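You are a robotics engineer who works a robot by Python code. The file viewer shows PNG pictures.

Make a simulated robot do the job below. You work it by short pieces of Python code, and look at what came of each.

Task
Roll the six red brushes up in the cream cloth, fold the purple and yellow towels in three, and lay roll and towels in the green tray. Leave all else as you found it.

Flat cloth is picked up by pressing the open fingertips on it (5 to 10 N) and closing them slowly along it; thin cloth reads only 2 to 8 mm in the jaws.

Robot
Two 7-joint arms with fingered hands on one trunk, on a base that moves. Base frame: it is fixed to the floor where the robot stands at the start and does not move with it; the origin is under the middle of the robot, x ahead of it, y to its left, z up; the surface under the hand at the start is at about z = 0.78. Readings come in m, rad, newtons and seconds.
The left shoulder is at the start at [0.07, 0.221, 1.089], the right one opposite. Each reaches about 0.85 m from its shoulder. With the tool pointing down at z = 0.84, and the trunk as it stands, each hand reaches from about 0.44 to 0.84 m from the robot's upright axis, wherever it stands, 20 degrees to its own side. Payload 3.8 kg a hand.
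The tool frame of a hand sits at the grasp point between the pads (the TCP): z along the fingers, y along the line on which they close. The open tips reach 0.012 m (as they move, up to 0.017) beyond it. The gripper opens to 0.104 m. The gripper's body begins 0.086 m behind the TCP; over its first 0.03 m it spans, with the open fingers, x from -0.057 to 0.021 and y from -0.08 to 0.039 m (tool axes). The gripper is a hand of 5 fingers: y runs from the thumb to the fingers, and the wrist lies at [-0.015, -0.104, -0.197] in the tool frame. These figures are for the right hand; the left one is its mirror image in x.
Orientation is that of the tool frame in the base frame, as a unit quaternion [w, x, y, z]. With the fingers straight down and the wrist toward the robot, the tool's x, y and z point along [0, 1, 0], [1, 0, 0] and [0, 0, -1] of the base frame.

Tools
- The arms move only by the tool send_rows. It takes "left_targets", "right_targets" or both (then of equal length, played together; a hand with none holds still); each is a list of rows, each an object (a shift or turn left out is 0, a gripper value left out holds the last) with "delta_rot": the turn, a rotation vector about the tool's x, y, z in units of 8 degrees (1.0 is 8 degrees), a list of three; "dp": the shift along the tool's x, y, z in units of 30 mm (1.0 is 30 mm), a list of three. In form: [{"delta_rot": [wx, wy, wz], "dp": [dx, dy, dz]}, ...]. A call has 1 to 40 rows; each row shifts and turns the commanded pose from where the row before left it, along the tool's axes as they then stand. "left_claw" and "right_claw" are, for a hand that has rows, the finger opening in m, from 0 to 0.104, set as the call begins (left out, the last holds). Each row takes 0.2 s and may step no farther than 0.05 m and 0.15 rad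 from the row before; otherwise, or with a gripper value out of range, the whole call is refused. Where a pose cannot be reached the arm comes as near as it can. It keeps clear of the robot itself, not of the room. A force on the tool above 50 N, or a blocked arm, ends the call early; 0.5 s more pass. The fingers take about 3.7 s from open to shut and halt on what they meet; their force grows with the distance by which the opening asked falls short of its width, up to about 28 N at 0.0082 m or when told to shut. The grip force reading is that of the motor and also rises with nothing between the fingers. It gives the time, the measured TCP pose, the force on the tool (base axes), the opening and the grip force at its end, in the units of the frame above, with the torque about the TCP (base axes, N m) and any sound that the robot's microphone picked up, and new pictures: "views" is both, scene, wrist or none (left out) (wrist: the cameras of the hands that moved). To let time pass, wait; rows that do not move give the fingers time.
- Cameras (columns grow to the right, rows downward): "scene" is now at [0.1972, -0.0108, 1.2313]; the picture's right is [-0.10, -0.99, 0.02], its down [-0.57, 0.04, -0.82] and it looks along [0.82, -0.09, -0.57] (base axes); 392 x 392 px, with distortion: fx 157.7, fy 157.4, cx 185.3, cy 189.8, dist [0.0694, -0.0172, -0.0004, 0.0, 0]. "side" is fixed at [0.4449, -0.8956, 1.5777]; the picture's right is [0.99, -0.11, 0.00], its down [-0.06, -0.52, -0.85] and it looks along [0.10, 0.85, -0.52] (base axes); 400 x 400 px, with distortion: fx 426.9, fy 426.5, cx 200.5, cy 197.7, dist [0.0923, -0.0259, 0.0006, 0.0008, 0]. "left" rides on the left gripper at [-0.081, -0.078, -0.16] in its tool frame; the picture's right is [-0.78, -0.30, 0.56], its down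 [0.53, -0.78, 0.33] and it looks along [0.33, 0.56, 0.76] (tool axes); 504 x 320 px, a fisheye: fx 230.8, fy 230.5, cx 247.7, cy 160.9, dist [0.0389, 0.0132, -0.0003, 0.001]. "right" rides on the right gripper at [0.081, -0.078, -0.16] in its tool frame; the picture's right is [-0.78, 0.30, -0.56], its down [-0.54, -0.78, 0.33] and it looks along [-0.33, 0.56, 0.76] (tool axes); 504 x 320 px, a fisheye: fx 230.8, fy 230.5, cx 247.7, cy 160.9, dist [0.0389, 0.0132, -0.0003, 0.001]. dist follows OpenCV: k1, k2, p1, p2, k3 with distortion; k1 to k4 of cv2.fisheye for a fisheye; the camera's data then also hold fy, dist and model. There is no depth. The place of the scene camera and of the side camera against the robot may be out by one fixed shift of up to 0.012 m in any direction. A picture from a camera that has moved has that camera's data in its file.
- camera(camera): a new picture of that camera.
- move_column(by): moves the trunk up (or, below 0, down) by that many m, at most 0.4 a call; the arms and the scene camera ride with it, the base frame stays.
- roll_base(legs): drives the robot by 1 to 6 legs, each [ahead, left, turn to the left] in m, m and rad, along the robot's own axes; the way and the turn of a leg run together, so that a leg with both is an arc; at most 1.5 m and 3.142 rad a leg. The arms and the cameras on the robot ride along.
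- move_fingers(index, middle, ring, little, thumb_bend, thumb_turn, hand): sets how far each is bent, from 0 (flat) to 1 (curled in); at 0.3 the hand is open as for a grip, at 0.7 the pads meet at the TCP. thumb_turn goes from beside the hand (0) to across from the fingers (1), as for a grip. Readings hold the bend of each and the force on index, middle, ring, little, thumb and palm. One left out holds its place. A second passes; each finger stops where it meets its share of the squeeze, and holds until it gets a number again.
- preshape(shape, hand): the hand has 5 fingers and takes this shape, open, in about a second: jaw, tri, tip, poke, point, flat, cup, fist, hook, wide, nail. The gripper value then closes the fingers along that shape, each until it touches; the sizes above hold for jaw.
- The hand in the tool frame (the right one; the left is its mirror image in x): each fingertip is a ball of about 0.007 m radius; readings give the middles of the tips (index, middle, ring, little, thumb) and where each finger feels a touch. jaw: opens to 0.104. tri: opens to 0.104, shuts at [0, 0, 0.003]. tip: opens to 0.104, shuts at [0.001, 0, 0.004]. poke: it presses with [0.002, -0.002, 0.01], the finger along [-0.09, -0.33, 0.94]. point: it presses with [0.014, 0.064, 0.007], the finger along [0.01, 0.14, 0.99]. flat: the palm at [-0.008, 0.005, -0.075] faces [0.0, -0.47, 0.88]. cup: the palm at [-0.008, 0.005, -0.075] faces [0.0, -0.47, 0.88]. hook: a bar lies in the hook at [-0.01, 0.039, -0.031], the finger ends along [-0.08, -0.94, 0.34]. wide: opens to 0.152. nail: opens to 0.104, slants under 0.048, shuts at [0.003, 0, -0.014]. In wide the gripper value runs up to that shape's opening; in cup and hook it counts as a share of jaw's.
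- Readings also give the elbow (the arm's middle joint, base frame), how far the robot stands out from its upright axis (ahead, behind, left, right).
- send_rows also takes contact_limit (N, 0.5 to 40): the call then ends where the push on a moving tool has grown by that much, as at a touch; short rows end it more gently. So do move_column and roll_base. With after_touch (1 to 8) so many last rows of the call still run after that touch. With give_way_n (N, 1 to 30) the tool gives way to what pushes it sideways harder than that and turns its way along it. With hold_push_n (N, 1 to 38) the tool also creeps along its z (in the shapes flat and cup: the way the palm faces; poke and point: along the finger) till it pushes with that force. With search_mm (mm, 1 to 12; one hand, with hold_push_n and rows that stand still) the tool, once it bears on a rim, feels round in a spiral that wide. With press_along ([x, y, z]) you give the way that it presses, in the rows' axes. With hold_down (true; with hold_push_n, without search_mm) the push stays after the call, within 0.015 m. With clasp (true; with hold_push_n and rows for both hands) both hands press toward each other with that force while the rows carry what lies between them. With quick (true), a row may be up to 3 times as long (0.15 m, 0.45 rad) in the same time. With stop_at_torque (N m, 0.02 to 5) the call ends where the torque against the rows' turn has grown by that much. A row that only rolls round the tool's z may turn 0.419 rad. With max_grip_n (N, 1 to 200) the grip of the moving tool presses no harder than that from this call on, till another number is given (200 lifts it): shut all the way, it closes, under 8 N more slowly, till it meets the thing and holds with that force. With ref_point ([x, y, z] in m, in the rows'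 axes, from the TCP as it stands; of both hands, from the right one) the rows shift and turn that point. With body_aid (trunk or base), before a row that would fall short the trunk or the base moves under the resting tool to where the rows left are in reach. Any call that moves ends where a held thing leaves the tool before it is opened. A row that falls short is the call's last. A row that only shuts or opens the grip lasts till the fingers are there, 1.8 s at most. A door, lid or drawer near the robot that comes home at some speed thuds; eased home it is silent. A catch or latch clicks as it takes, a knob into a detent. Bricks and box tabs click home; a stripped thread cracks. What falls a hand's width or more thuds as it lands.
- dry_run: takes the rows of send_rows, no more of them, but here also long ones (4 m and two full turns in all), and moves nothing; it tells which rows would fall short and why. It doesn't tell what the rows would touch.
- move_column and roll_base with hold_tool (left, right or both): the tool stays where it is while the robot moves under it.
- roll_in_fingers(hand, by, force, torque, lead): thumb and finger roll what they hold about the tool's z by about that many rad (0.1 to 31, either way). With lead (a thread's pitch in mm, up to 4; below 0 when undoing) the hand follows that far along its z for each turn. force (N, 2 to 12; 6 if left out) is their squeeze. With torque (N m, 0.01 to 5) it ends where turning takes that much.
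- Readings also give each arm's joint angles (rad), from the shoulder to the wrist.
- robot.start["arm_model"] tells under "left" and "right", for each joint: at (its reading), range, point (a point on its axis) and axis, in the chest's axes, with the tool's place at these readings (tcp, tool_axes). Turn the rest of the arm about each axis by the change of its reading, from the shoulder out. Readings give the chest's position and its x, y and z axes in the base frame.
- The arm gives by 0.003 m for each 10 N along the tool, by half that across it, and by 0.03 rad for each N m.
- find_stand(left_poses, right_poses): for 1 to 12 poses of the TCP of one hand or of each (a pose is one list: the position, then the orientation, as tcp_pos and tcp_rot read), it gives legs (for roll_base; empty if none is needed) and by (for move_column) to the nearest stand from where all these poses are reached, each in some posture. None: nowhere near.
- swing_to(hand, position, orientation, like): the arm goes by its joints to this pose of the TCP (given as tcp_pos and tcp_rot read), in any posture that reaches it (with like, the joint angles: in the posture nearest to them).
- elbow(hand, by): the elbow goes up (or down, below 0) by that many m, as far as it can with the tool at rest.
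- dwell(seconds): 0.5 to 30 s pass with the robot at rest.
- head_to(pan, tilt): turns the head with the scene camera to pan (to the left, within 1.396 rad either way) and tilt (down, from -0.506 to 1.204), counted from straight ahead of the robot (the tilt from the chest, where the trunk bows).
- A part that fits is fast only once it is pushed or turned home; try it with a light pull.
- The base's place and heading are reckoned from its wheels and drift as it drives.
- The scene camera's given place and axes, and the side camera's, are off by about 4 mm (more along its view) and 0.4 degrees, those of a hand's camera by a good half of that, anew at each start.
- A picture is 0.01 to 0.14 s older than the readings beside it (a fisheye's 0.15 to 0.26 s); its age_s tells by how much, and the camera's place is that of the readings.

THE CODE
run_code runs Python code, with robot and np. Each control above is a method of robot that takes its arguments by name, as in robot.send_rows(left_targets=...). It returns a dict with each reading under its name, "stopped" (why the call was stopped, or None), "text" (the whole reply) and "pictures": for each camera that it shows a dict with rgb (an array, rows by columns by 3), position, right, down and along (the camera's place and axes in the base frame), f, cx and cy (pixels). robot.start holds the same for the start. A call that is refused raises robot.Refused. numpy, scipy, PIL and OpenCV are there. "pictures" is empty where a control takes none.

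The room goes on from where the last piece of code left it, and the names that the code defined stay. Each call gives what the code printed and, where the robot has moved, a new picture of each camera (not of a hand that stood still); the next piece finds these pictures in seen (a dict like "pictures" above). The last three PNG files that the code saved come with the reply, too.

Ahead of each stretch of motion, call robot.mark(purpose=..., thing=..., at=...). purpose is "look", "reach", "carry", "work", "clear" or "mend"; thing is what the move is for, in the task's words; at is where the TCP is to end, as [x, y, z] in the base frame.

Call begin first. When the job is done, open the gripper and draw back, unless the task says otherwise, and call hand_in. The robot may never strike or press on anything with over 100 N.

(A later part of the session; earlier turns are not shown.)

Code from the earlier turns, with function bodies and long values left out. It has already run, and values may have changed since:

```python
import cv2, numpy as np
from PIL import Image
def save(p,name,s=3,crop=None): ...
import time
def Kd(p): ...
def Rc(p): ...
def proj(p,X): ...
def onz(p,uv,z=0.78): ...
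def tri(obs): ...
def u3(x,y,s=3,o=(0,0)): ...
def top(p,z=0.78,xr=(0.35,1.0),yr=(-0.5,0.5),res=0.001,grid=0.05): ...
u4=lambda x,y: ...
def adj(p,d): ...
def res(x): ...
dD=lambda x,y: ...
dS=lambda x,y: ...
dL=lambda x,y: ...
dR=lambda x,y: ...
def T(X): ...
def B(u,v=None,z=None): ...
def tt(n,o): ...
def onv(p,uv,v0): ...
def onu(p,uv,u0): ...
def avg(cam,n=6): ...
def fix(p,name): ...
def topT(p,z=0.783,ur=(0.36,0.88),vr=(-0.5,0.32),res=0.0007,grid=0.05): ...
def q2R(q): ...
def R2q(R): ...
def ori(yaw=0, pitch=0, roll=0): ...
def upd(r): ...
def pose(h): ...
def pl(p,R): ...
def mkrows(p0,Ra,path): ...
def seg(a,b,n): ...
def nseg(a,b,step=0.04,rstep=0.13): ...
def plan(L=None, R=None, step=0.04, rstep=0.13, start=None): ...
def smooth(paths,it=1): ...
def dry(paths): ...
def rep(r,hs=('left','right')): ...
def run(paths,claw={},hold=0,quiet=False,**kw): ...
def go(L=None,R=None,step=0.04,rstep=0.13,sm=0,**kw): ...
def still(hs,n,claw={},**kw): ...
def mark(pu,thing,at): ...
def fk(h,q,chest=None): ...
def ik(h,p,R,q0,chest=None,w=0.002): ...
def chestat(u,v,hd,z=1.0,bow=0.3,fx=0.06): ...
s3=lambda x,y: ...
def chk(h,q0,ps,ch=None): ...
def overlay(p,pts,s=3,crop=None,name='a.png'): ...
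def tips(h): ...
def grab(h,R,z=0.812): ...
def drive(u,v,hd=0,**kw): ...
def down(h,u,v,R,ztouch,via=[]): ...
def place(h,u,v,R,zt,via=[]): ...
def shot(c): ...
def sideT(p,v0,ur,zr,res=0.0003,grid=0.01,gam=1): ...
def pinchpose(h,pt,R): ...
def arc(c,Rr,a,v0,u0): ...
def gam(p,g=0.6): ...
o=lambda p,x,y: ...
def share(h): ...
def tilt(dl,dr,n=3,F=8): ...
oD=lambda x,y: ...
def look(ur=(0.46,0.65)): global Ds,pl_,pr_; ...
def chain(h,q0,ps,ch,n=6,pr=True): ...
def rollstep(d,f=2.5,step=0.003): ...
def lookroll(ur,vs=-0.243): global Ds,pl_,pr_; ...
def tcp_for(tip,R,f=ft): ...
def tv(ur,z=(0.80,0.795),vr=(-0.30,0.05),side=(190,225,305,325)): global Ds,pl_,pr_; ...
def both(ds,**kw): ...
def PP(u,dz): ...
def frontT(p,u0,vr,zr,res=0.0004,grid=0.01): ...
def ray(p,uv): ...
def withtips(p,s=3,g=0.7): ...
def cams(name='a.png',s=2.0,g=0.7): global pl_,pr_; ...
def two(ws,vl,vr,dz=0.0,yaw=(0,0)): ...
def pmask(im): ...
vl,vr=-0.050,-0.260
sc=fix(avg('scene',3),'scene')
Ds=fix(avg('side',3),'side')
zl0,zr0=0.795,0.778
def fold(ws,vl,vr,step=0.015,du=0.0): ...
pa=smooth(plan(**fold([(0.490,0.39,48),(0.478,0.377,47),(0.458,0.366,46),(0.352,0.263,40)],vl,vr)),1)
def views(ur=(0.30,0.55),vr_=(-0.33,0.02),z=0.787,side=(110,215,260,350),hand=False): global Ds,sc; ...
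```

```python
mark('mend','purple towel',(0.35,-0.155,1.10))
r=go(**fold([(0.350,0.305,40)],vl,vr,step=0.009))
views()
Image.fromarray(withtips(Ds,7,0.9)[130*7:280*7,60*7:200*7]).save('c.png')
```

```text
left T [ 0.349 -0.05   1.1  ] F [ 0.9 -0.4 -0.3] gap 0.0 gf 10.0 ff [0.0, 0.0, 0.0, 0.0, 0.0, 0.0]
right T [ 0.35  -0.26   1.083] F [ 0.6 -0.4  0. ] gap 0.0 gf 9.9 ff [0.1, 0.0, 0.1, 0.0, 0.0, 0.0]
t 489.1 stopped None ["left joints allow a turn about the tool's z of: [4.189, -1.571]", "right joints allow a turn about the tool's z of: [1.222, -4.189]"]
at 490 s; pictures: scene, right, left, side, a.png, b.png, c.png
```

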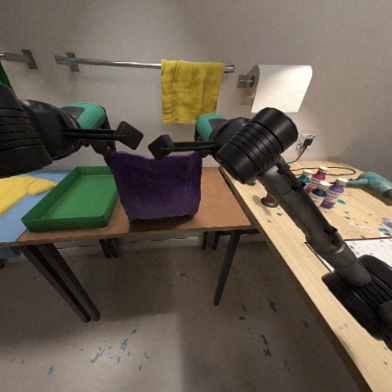

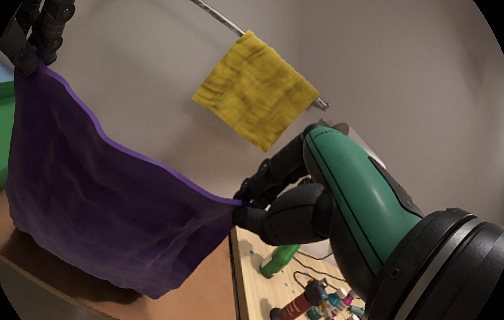

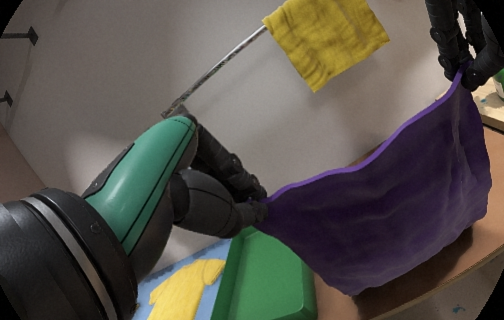

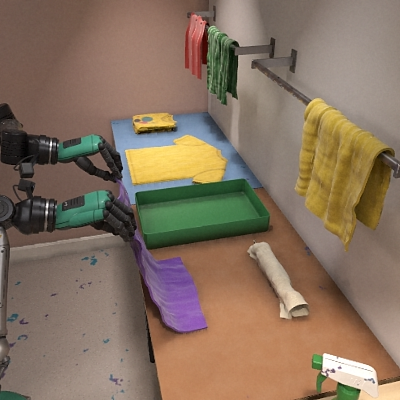

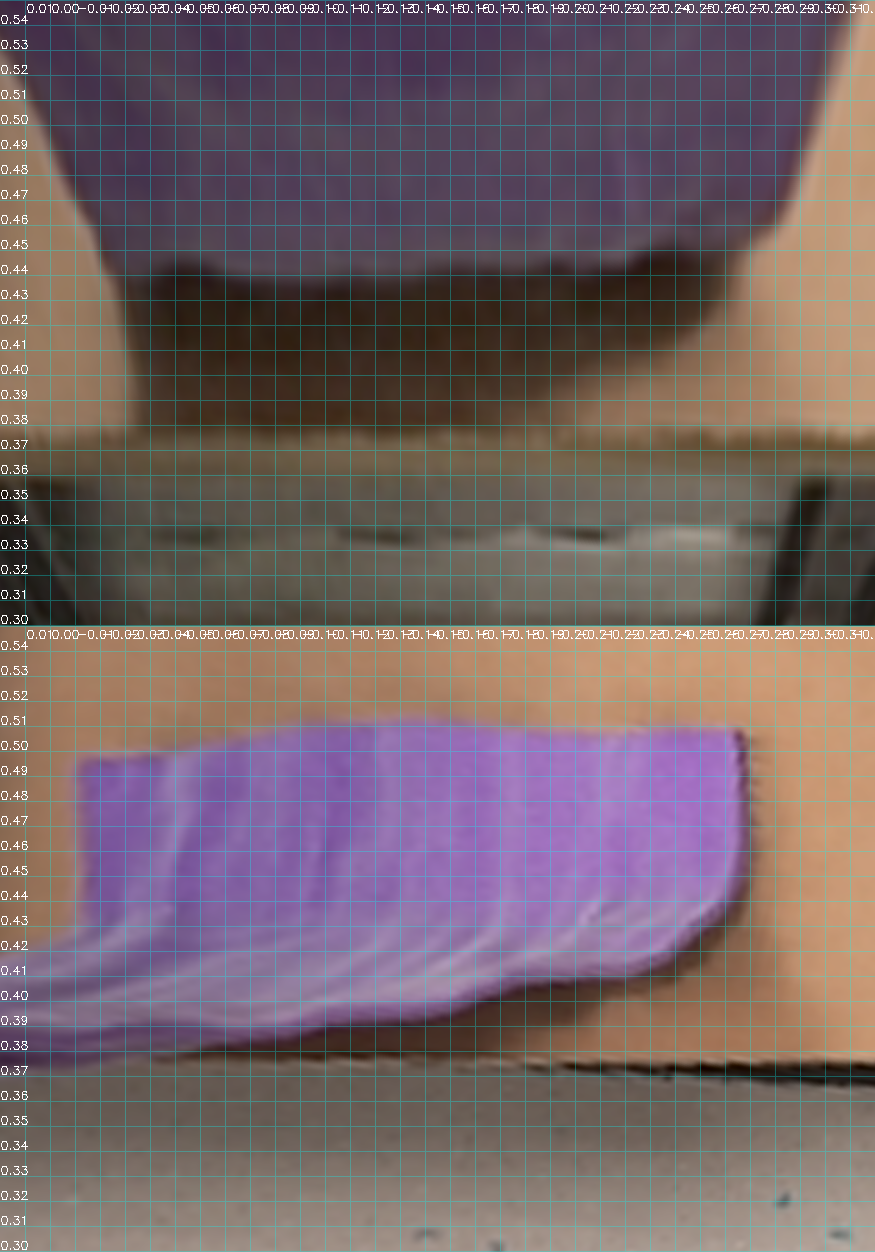

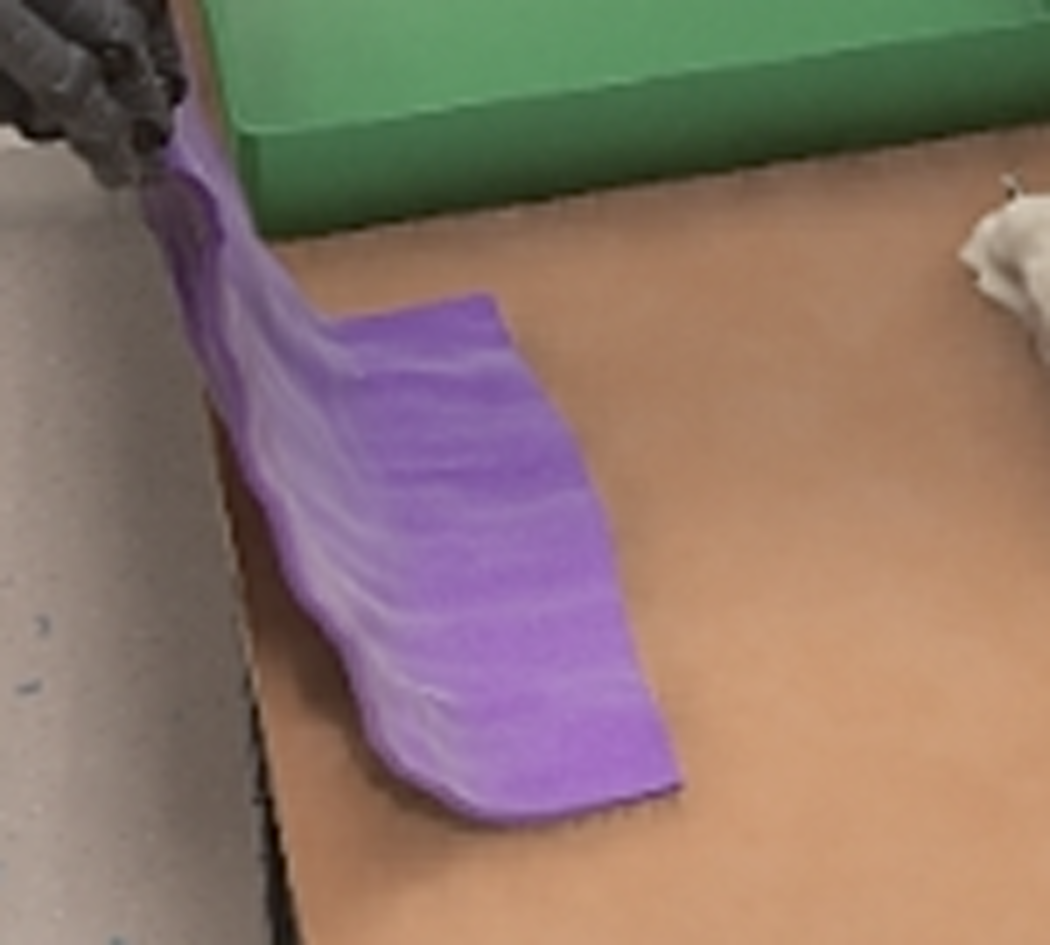

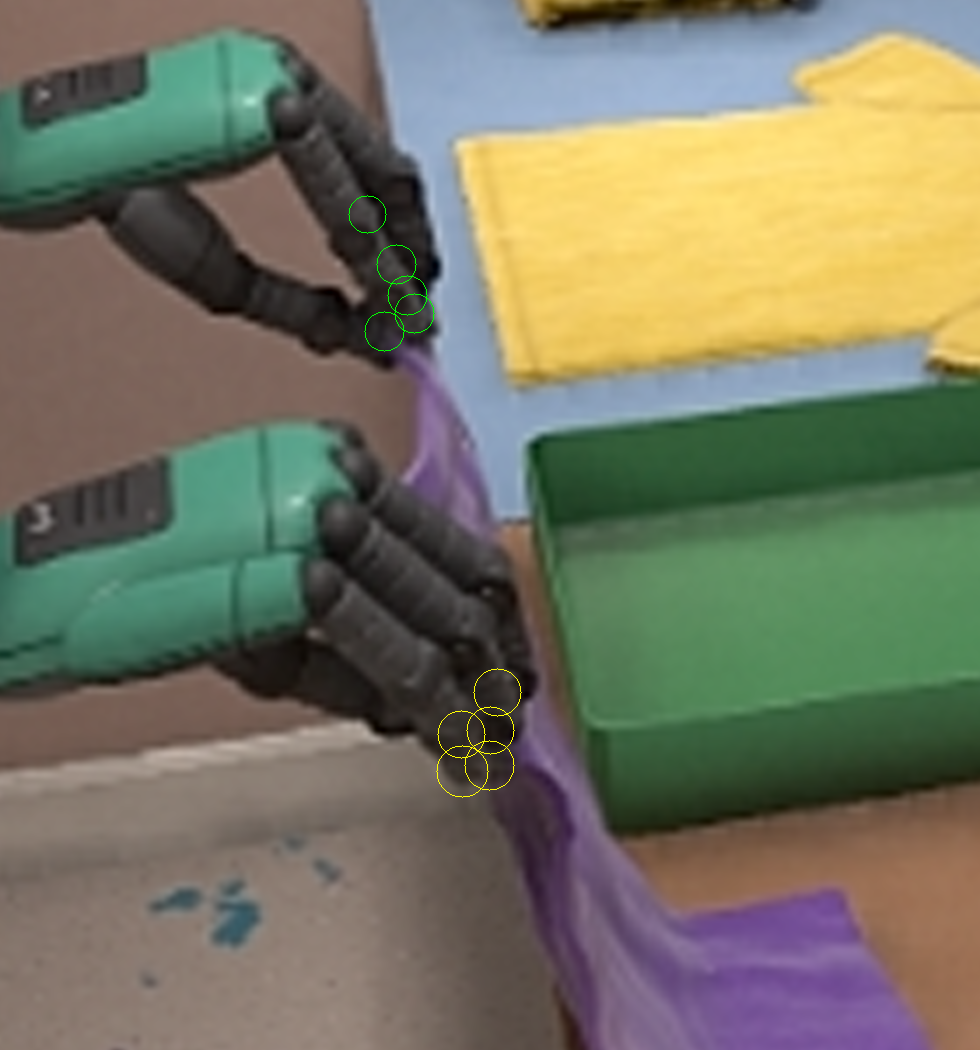

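```python
mark('work','purple towel',(0.465,-0.155,0.94))
pa=smooth(plan(**fold([(0.322,0.305,30),(0.320,0.295,30),(0.332,0.268,31),(0.356,0.258,33),(0.465,0.153,38)],vl,vr,step=0.013)),1)
t=dry(pa);print(len(pa['left']),t[:100])
if t.startswith('every'): r=run(pa)
views();cams('c.png')
```

```text
21 every row is in reach
left fingertips at the last pose, as now bent (base frame): [[0.472, 0.004, 0.
left T [ 0.466 -0.05   0.948] F [ 0.9 -0.3  0. ] gap 0.0 gf 10.3 ff [0.1, 0.1, 0.0, 0.0, 0.0, 0.0]
right T [ 0.465 -0.26   0.931] F [ 0.4 -0.3  0.4] gap 0.0 gf 10.3 ff [0.1, 0.0, 0.0, 0.0, 0.1, 0.0]
t 494.9 stopped None ["left joints allow a turn about the tool's z of: [1.047, -2.094]", "right joints allow a turn about the tool's z of: [2.443, -3.84]"]
at 495 s; pictures: scene, right, left, side, a.png, b.png, c.png
```

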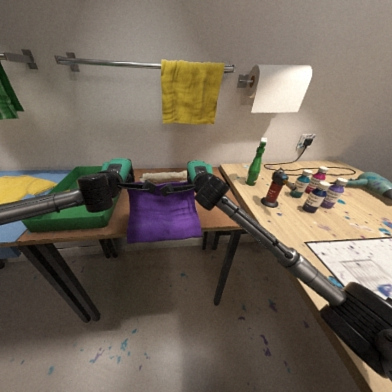

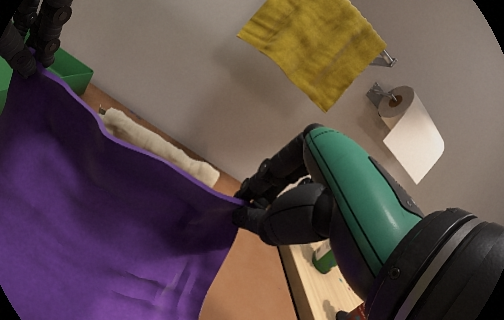

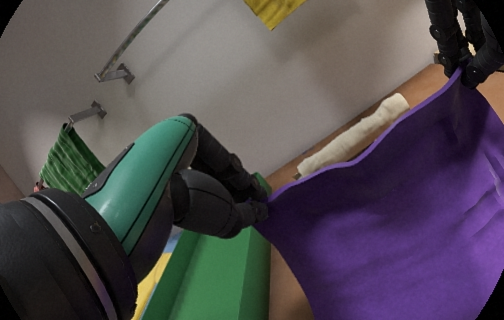

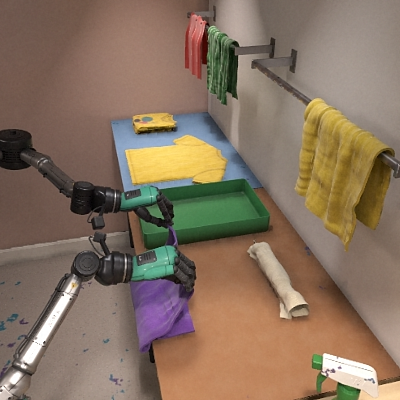

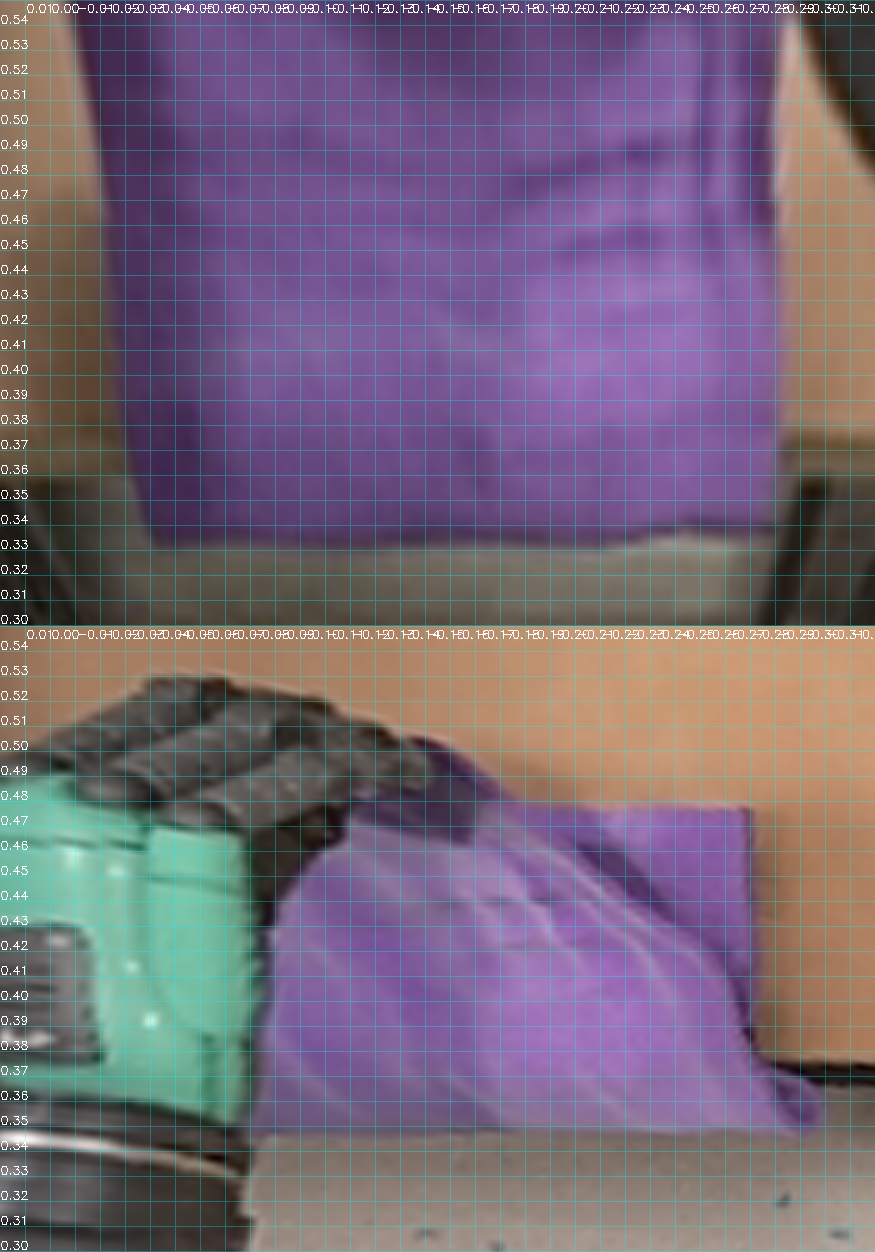

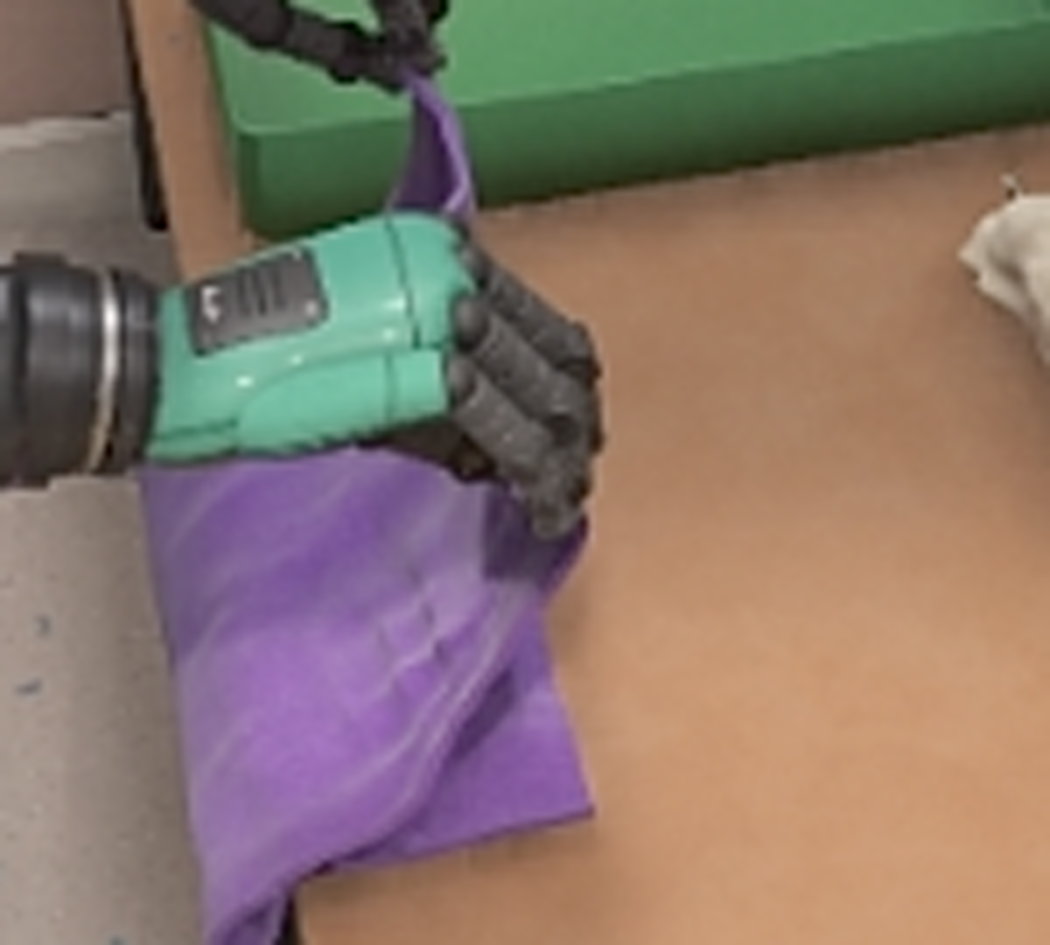

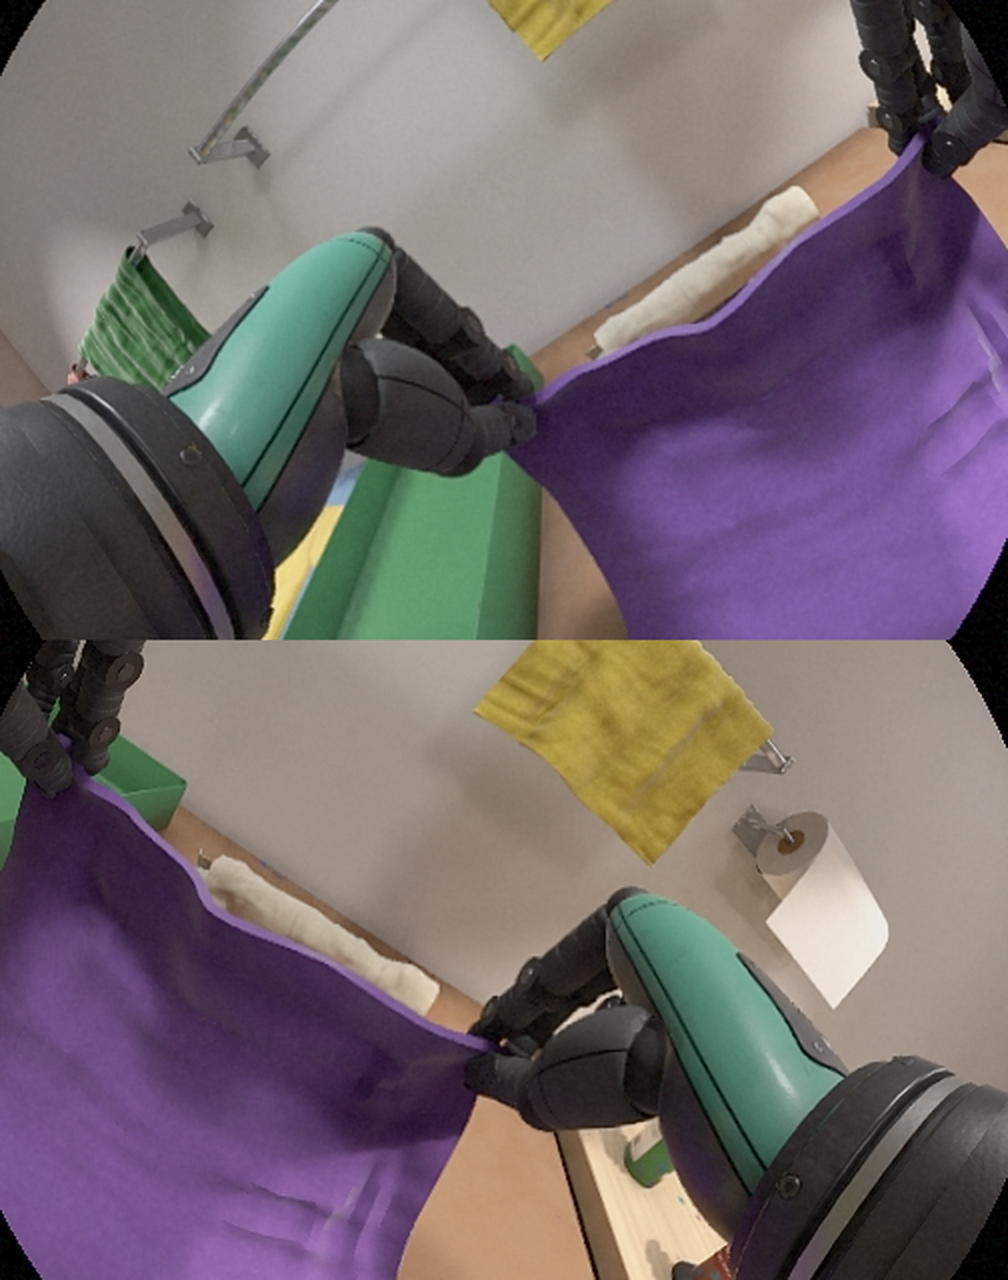

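```python
Ds=fix(avg('side',6),'side')
Image.fromarray(sideT(gam(Ds,0.8),-0.272,(0.32,0.52),(0.73,0.95),0.0002,0.01)).save('a.png')
```

```text
at 495 s; pictures: a.png
```

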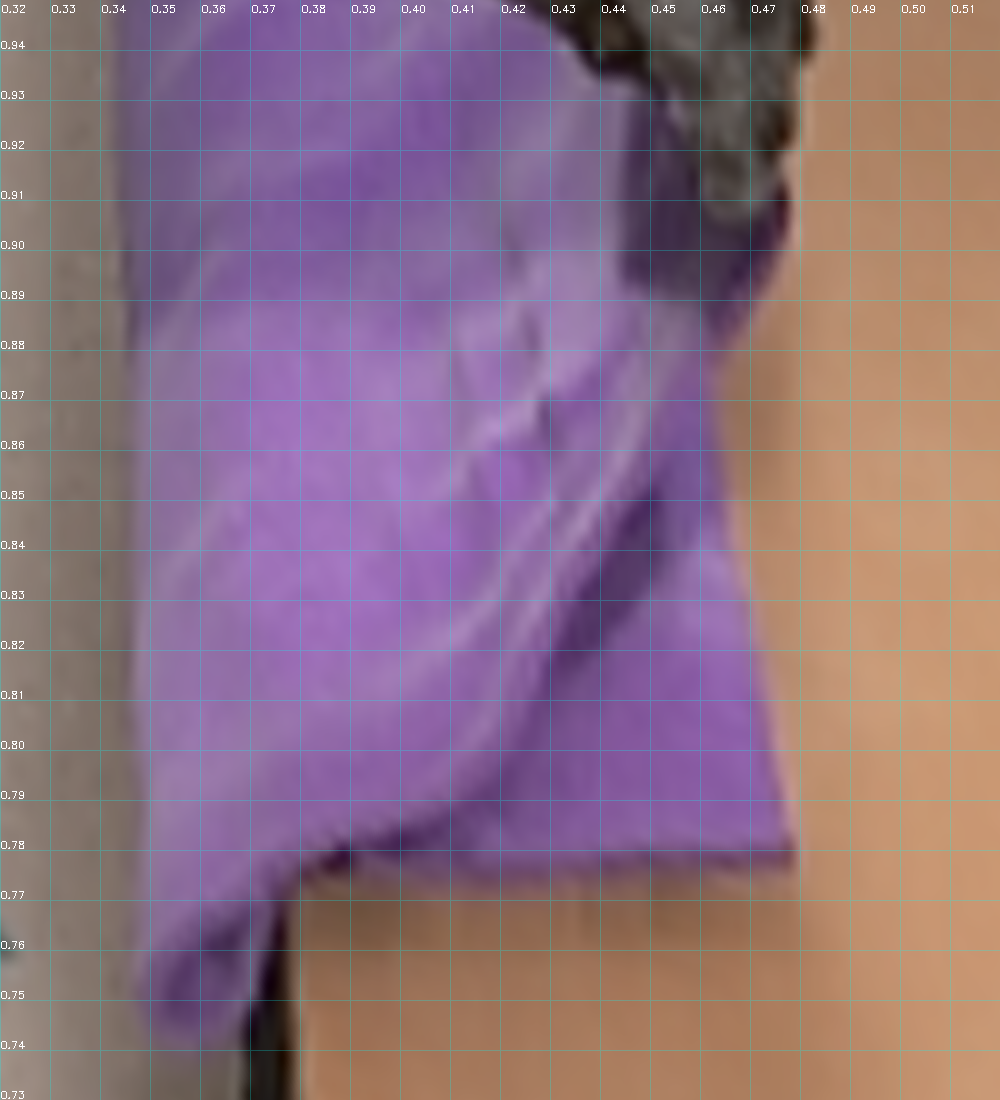

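```python
r=go(**fold([(0.50,0.156,36),(0.533,0.156,34)],vl,vr,step=0.011))
Ds=fix(avg('side',6),'side');sc=fix(avg('scene',3),'scene')
Image.fromarray(sideT(gam(Ds,0.8),-0.278,(0.32,0.56),(0.73,0.95),0.00022,0.01)).save('a.png')
Image.fromarray(topT(gam(sc,0.7),0.783,(0.30,0.42),(-0.33,0.02),0.0004,0.01)).save('b.png')
```

```text
left T [ 0.534 -0.051  0.951] F [ 0.4 -0.1 -0.4] gap 0.0 gf 10.0 ff [0.0, 0.0, 0.1, 0.1, 0.0, 0.0]
right T [ 0.533 -0.261  0.934] F [ 0.1  0.4 -0.1] gap 0.0 gf 9.6 ff [0.0, 0.1, 0.0, 0.0, 0.1, 0.0]
t 497.2 stopped None ["left joints allow a turn about the tool's z of: [0.698, -1.92]", "right joints allow a turn about the tool's z of: [1.745, -2.094]"]
at 498 s; pictures: scene, right, left, side, a.png, b.png
```

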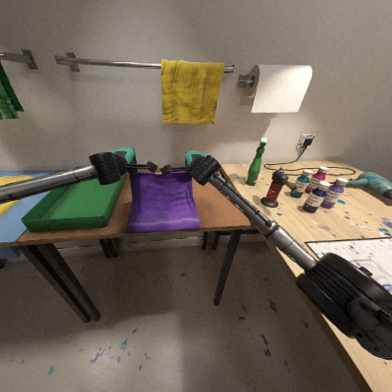

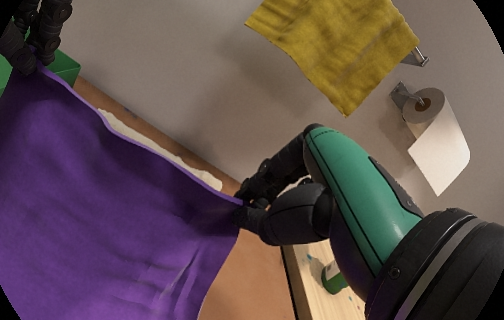

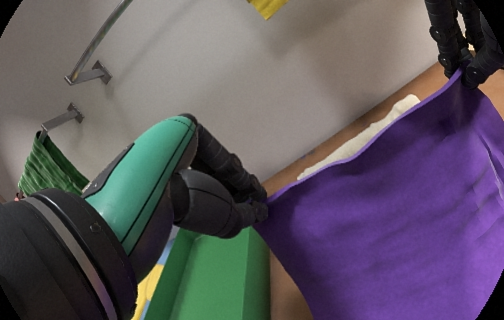

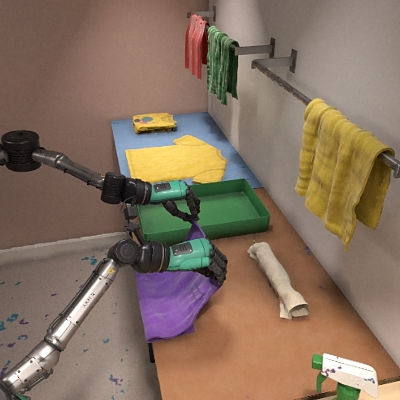

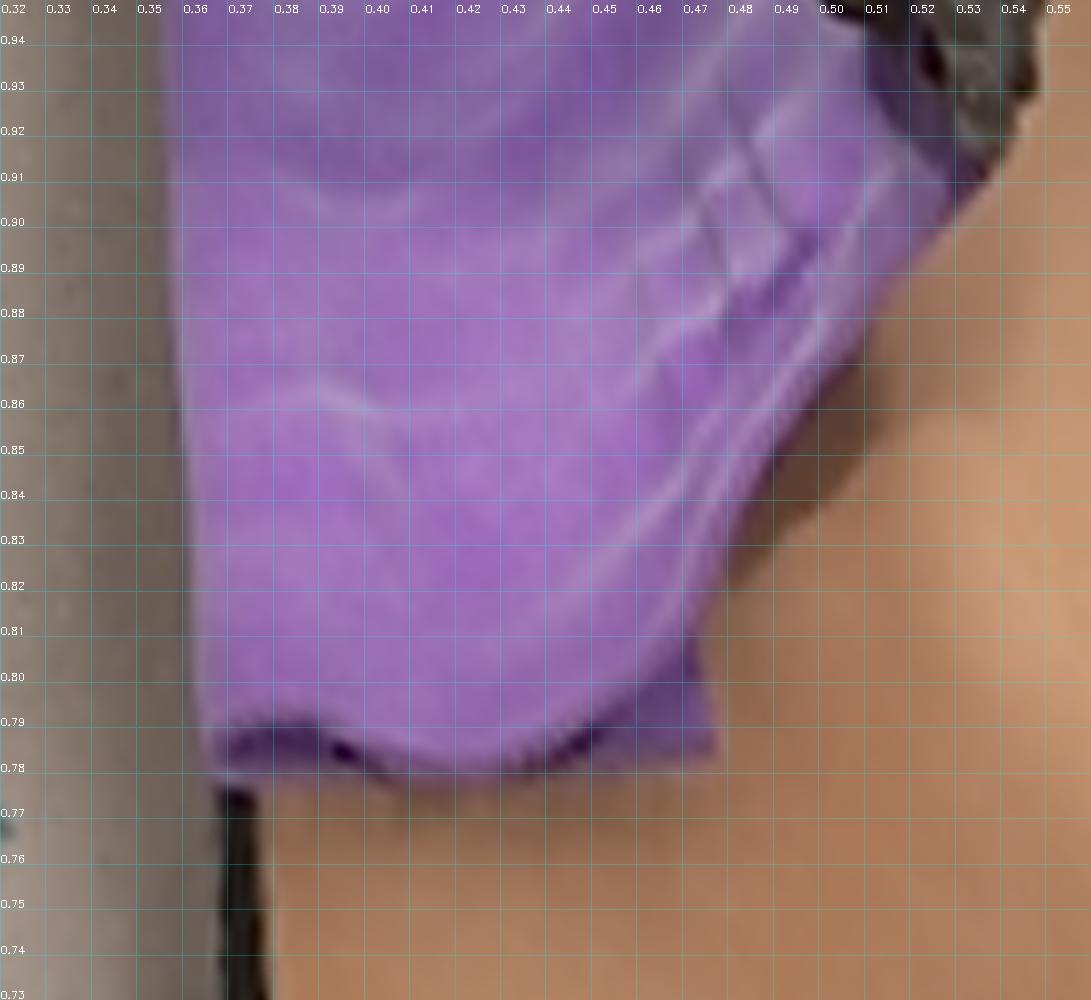

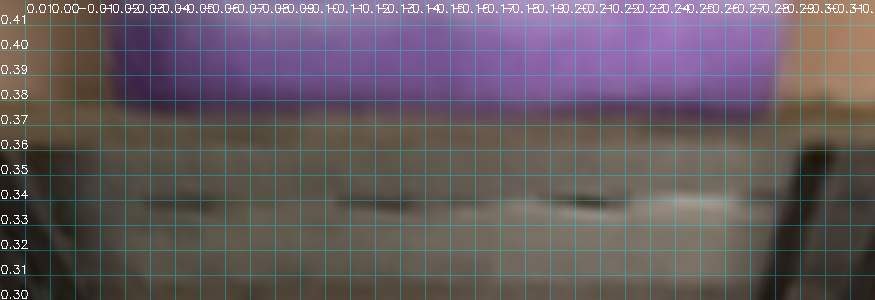

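```python
mark('mend','purple towel',(0.485,-0.155,0.96))
pa=smooth(plan(**fold([(0.44,0.222,36),(0.388,0.232,36),(0.385,0.220,36),(0.43,0.205,36),(0.485,0.172,36)],vl,vr,step=0.018)),1)
r=run(pa)
def prof(ur=(0.32,0.56),zr=(0.73,0.95),v0=-0.278):
    global Ds,sc
    Ds=fix(avg('side',6),'side');sc=fix(avg('scene',3),'scene')
    Image.fromarray(sideT(gam(Ds,0.8),v0,ur,zr,0.00022,0.01)).save('a.png')
    Image.fromarray(np.vstack([topT(gam(sc,0.7),0.783,(0.30,0.52),(-0.33,0.02),0.0004,0.01),topT(gam(Ds,0.8),0.79,(0.30,0.52),(-0.33,0.02),0.0004,0.01)])).save('b.png')
prof()
```

```text
left T [ 0.485 -0.05   0.968] F [ 0.4 -0.2  0.2] gap 0.0 gf 10.1 ff [0.0, 0.0, 0.1, 0.0, 0.0, 0.0]
right T [ 0.485 -0.26   0.95 ] F [ 0.4 -0.5  0. ] gap 0.0 gf 9.5 ff [0.1, 0.0, 0.0, 0.1, 0.0, 0.1]
t 502.1 stopped None ["left joints allow a turn about the tool's z of: [0.873, -2.443]", "right joints allow a turn about the tool's z of: [2.793, -3.665]"]
at 502 s; pictures: scene, right, left, side, a.png, b.png
```

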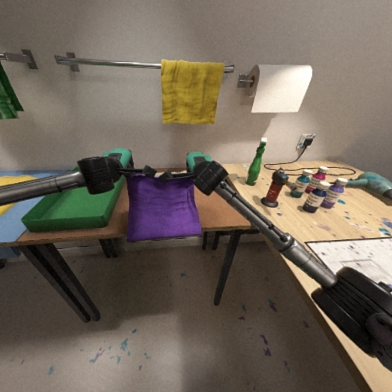

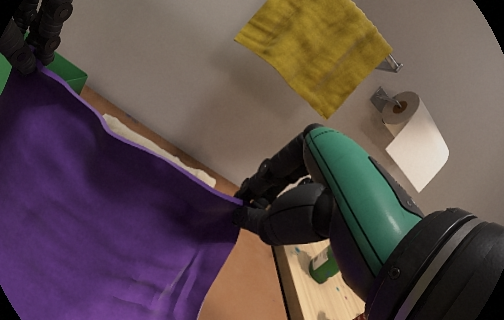

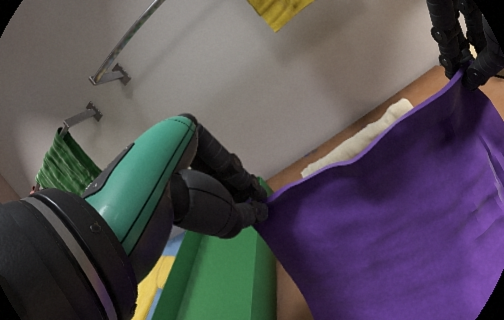

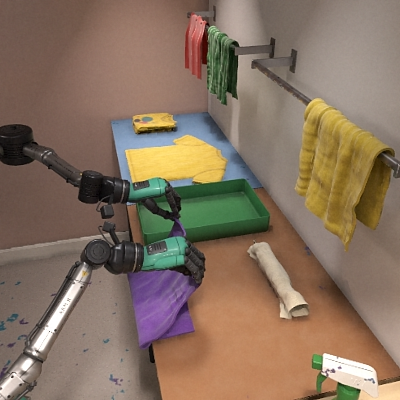

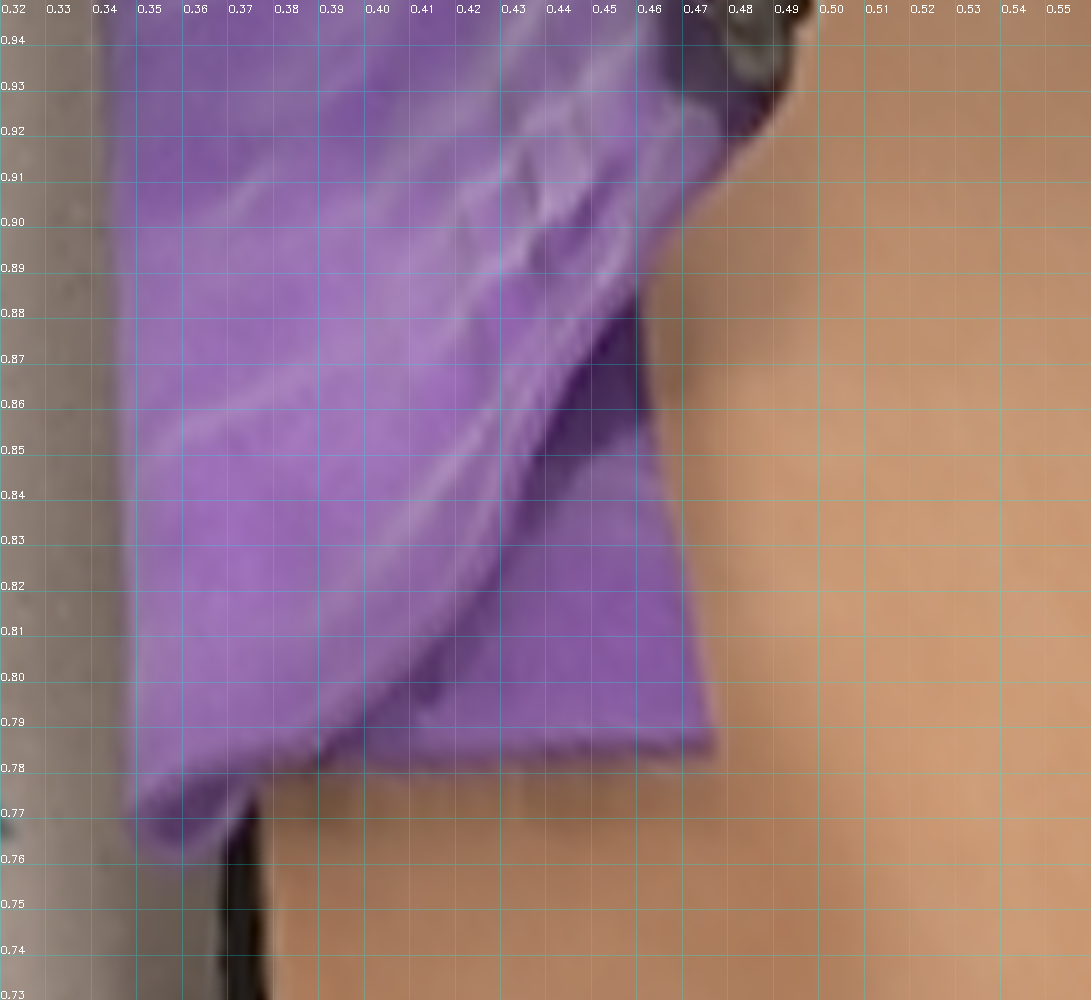

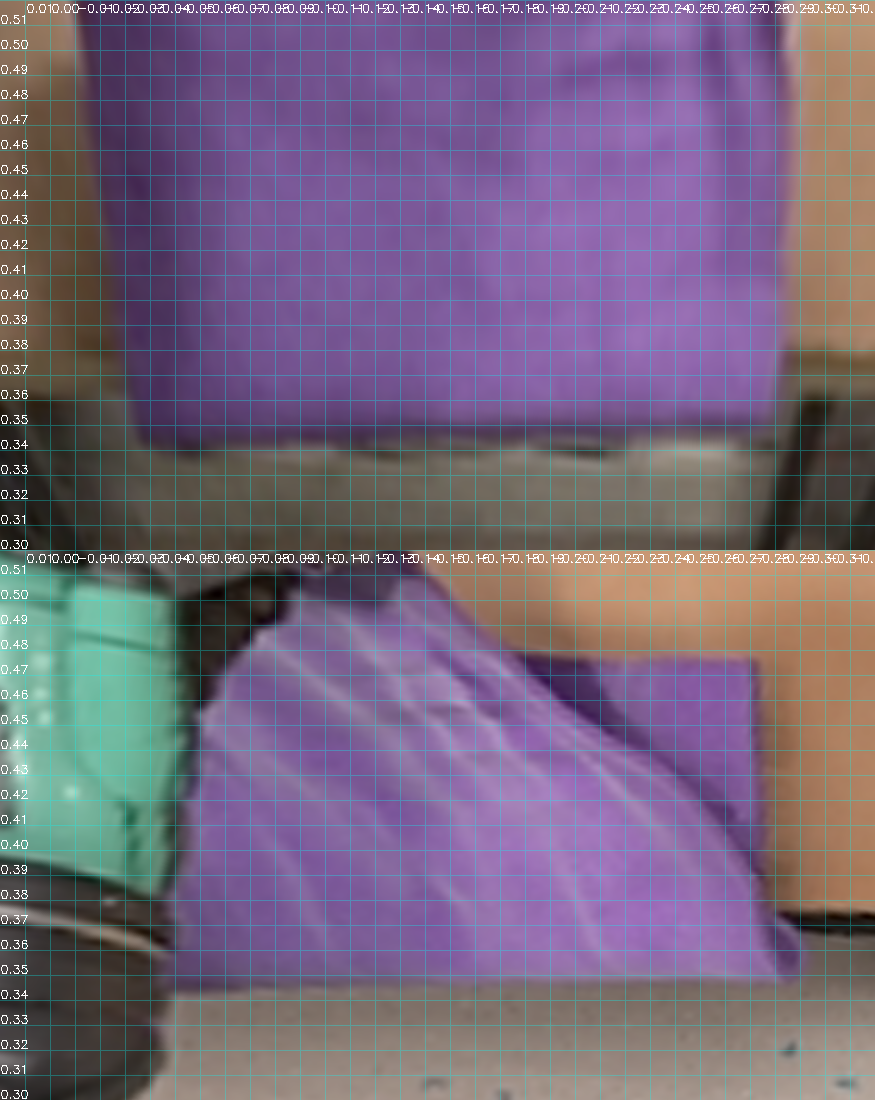

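```python
mark('work','purple towel',(0.36,-0.155,0.817))
W=[(0.522,0.146,36),(0.524,0.128,38),(0.50,0.118,40),(0.468,0.122,43),(0.44,0.103,46),(0.40,0.068,50),(0.372,0.042,54)]
d=fold(W,vl,vr,step=0.014)
d['R']=[((w[0][0]+0.006*k/6,w[0][1],w[0][2]+0.008*k/6),w[1],w[2]) for k,w in enumerate(d['R'])]
pa=smooth(plan(**d),1);t=dry(pa);print(len(pa['left']),t[:100])
if t.startswith('every'): r=run(pa)
prof();cams('c.png')
```

```text
21 every row is in reach
left fingertips at the last pose, as now bent (base frame): [[0.38, -0.007, 0.
left T [ 0.429 -0.05   0.888] F [ 0.9 -0.3  0.1] gap 0.0 gf 9.8 ff [0.0, 0.0, 0.0, 0.1, 0.0, 0.0]
right T [ 0.434 -0.259  0.879] F [ 0.5 -0.5  0.1] gap 0.0 gf 10.0 ff [0.0, 0.0, 0.0, 0.0, 0.0, 0.1]
t 506.2 stopped stopped in row 17 (right hand): the arm was blocked; the commanded pose is now the measured one ["left joints allow a turn about the tool's z of: [1.571, -2.793]", "right joints allow a turn about the tool's z of: [1.745, -1.396]", 'the right forearm leant on something, up to 16 N', 'stops so far: 1', 'stopped in row 17 (right hand): the arm was blocked; the commanded pose is now the measured one']
at 507 s; pictures: scene, right, left, side, a.png, b.png, c.png
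```

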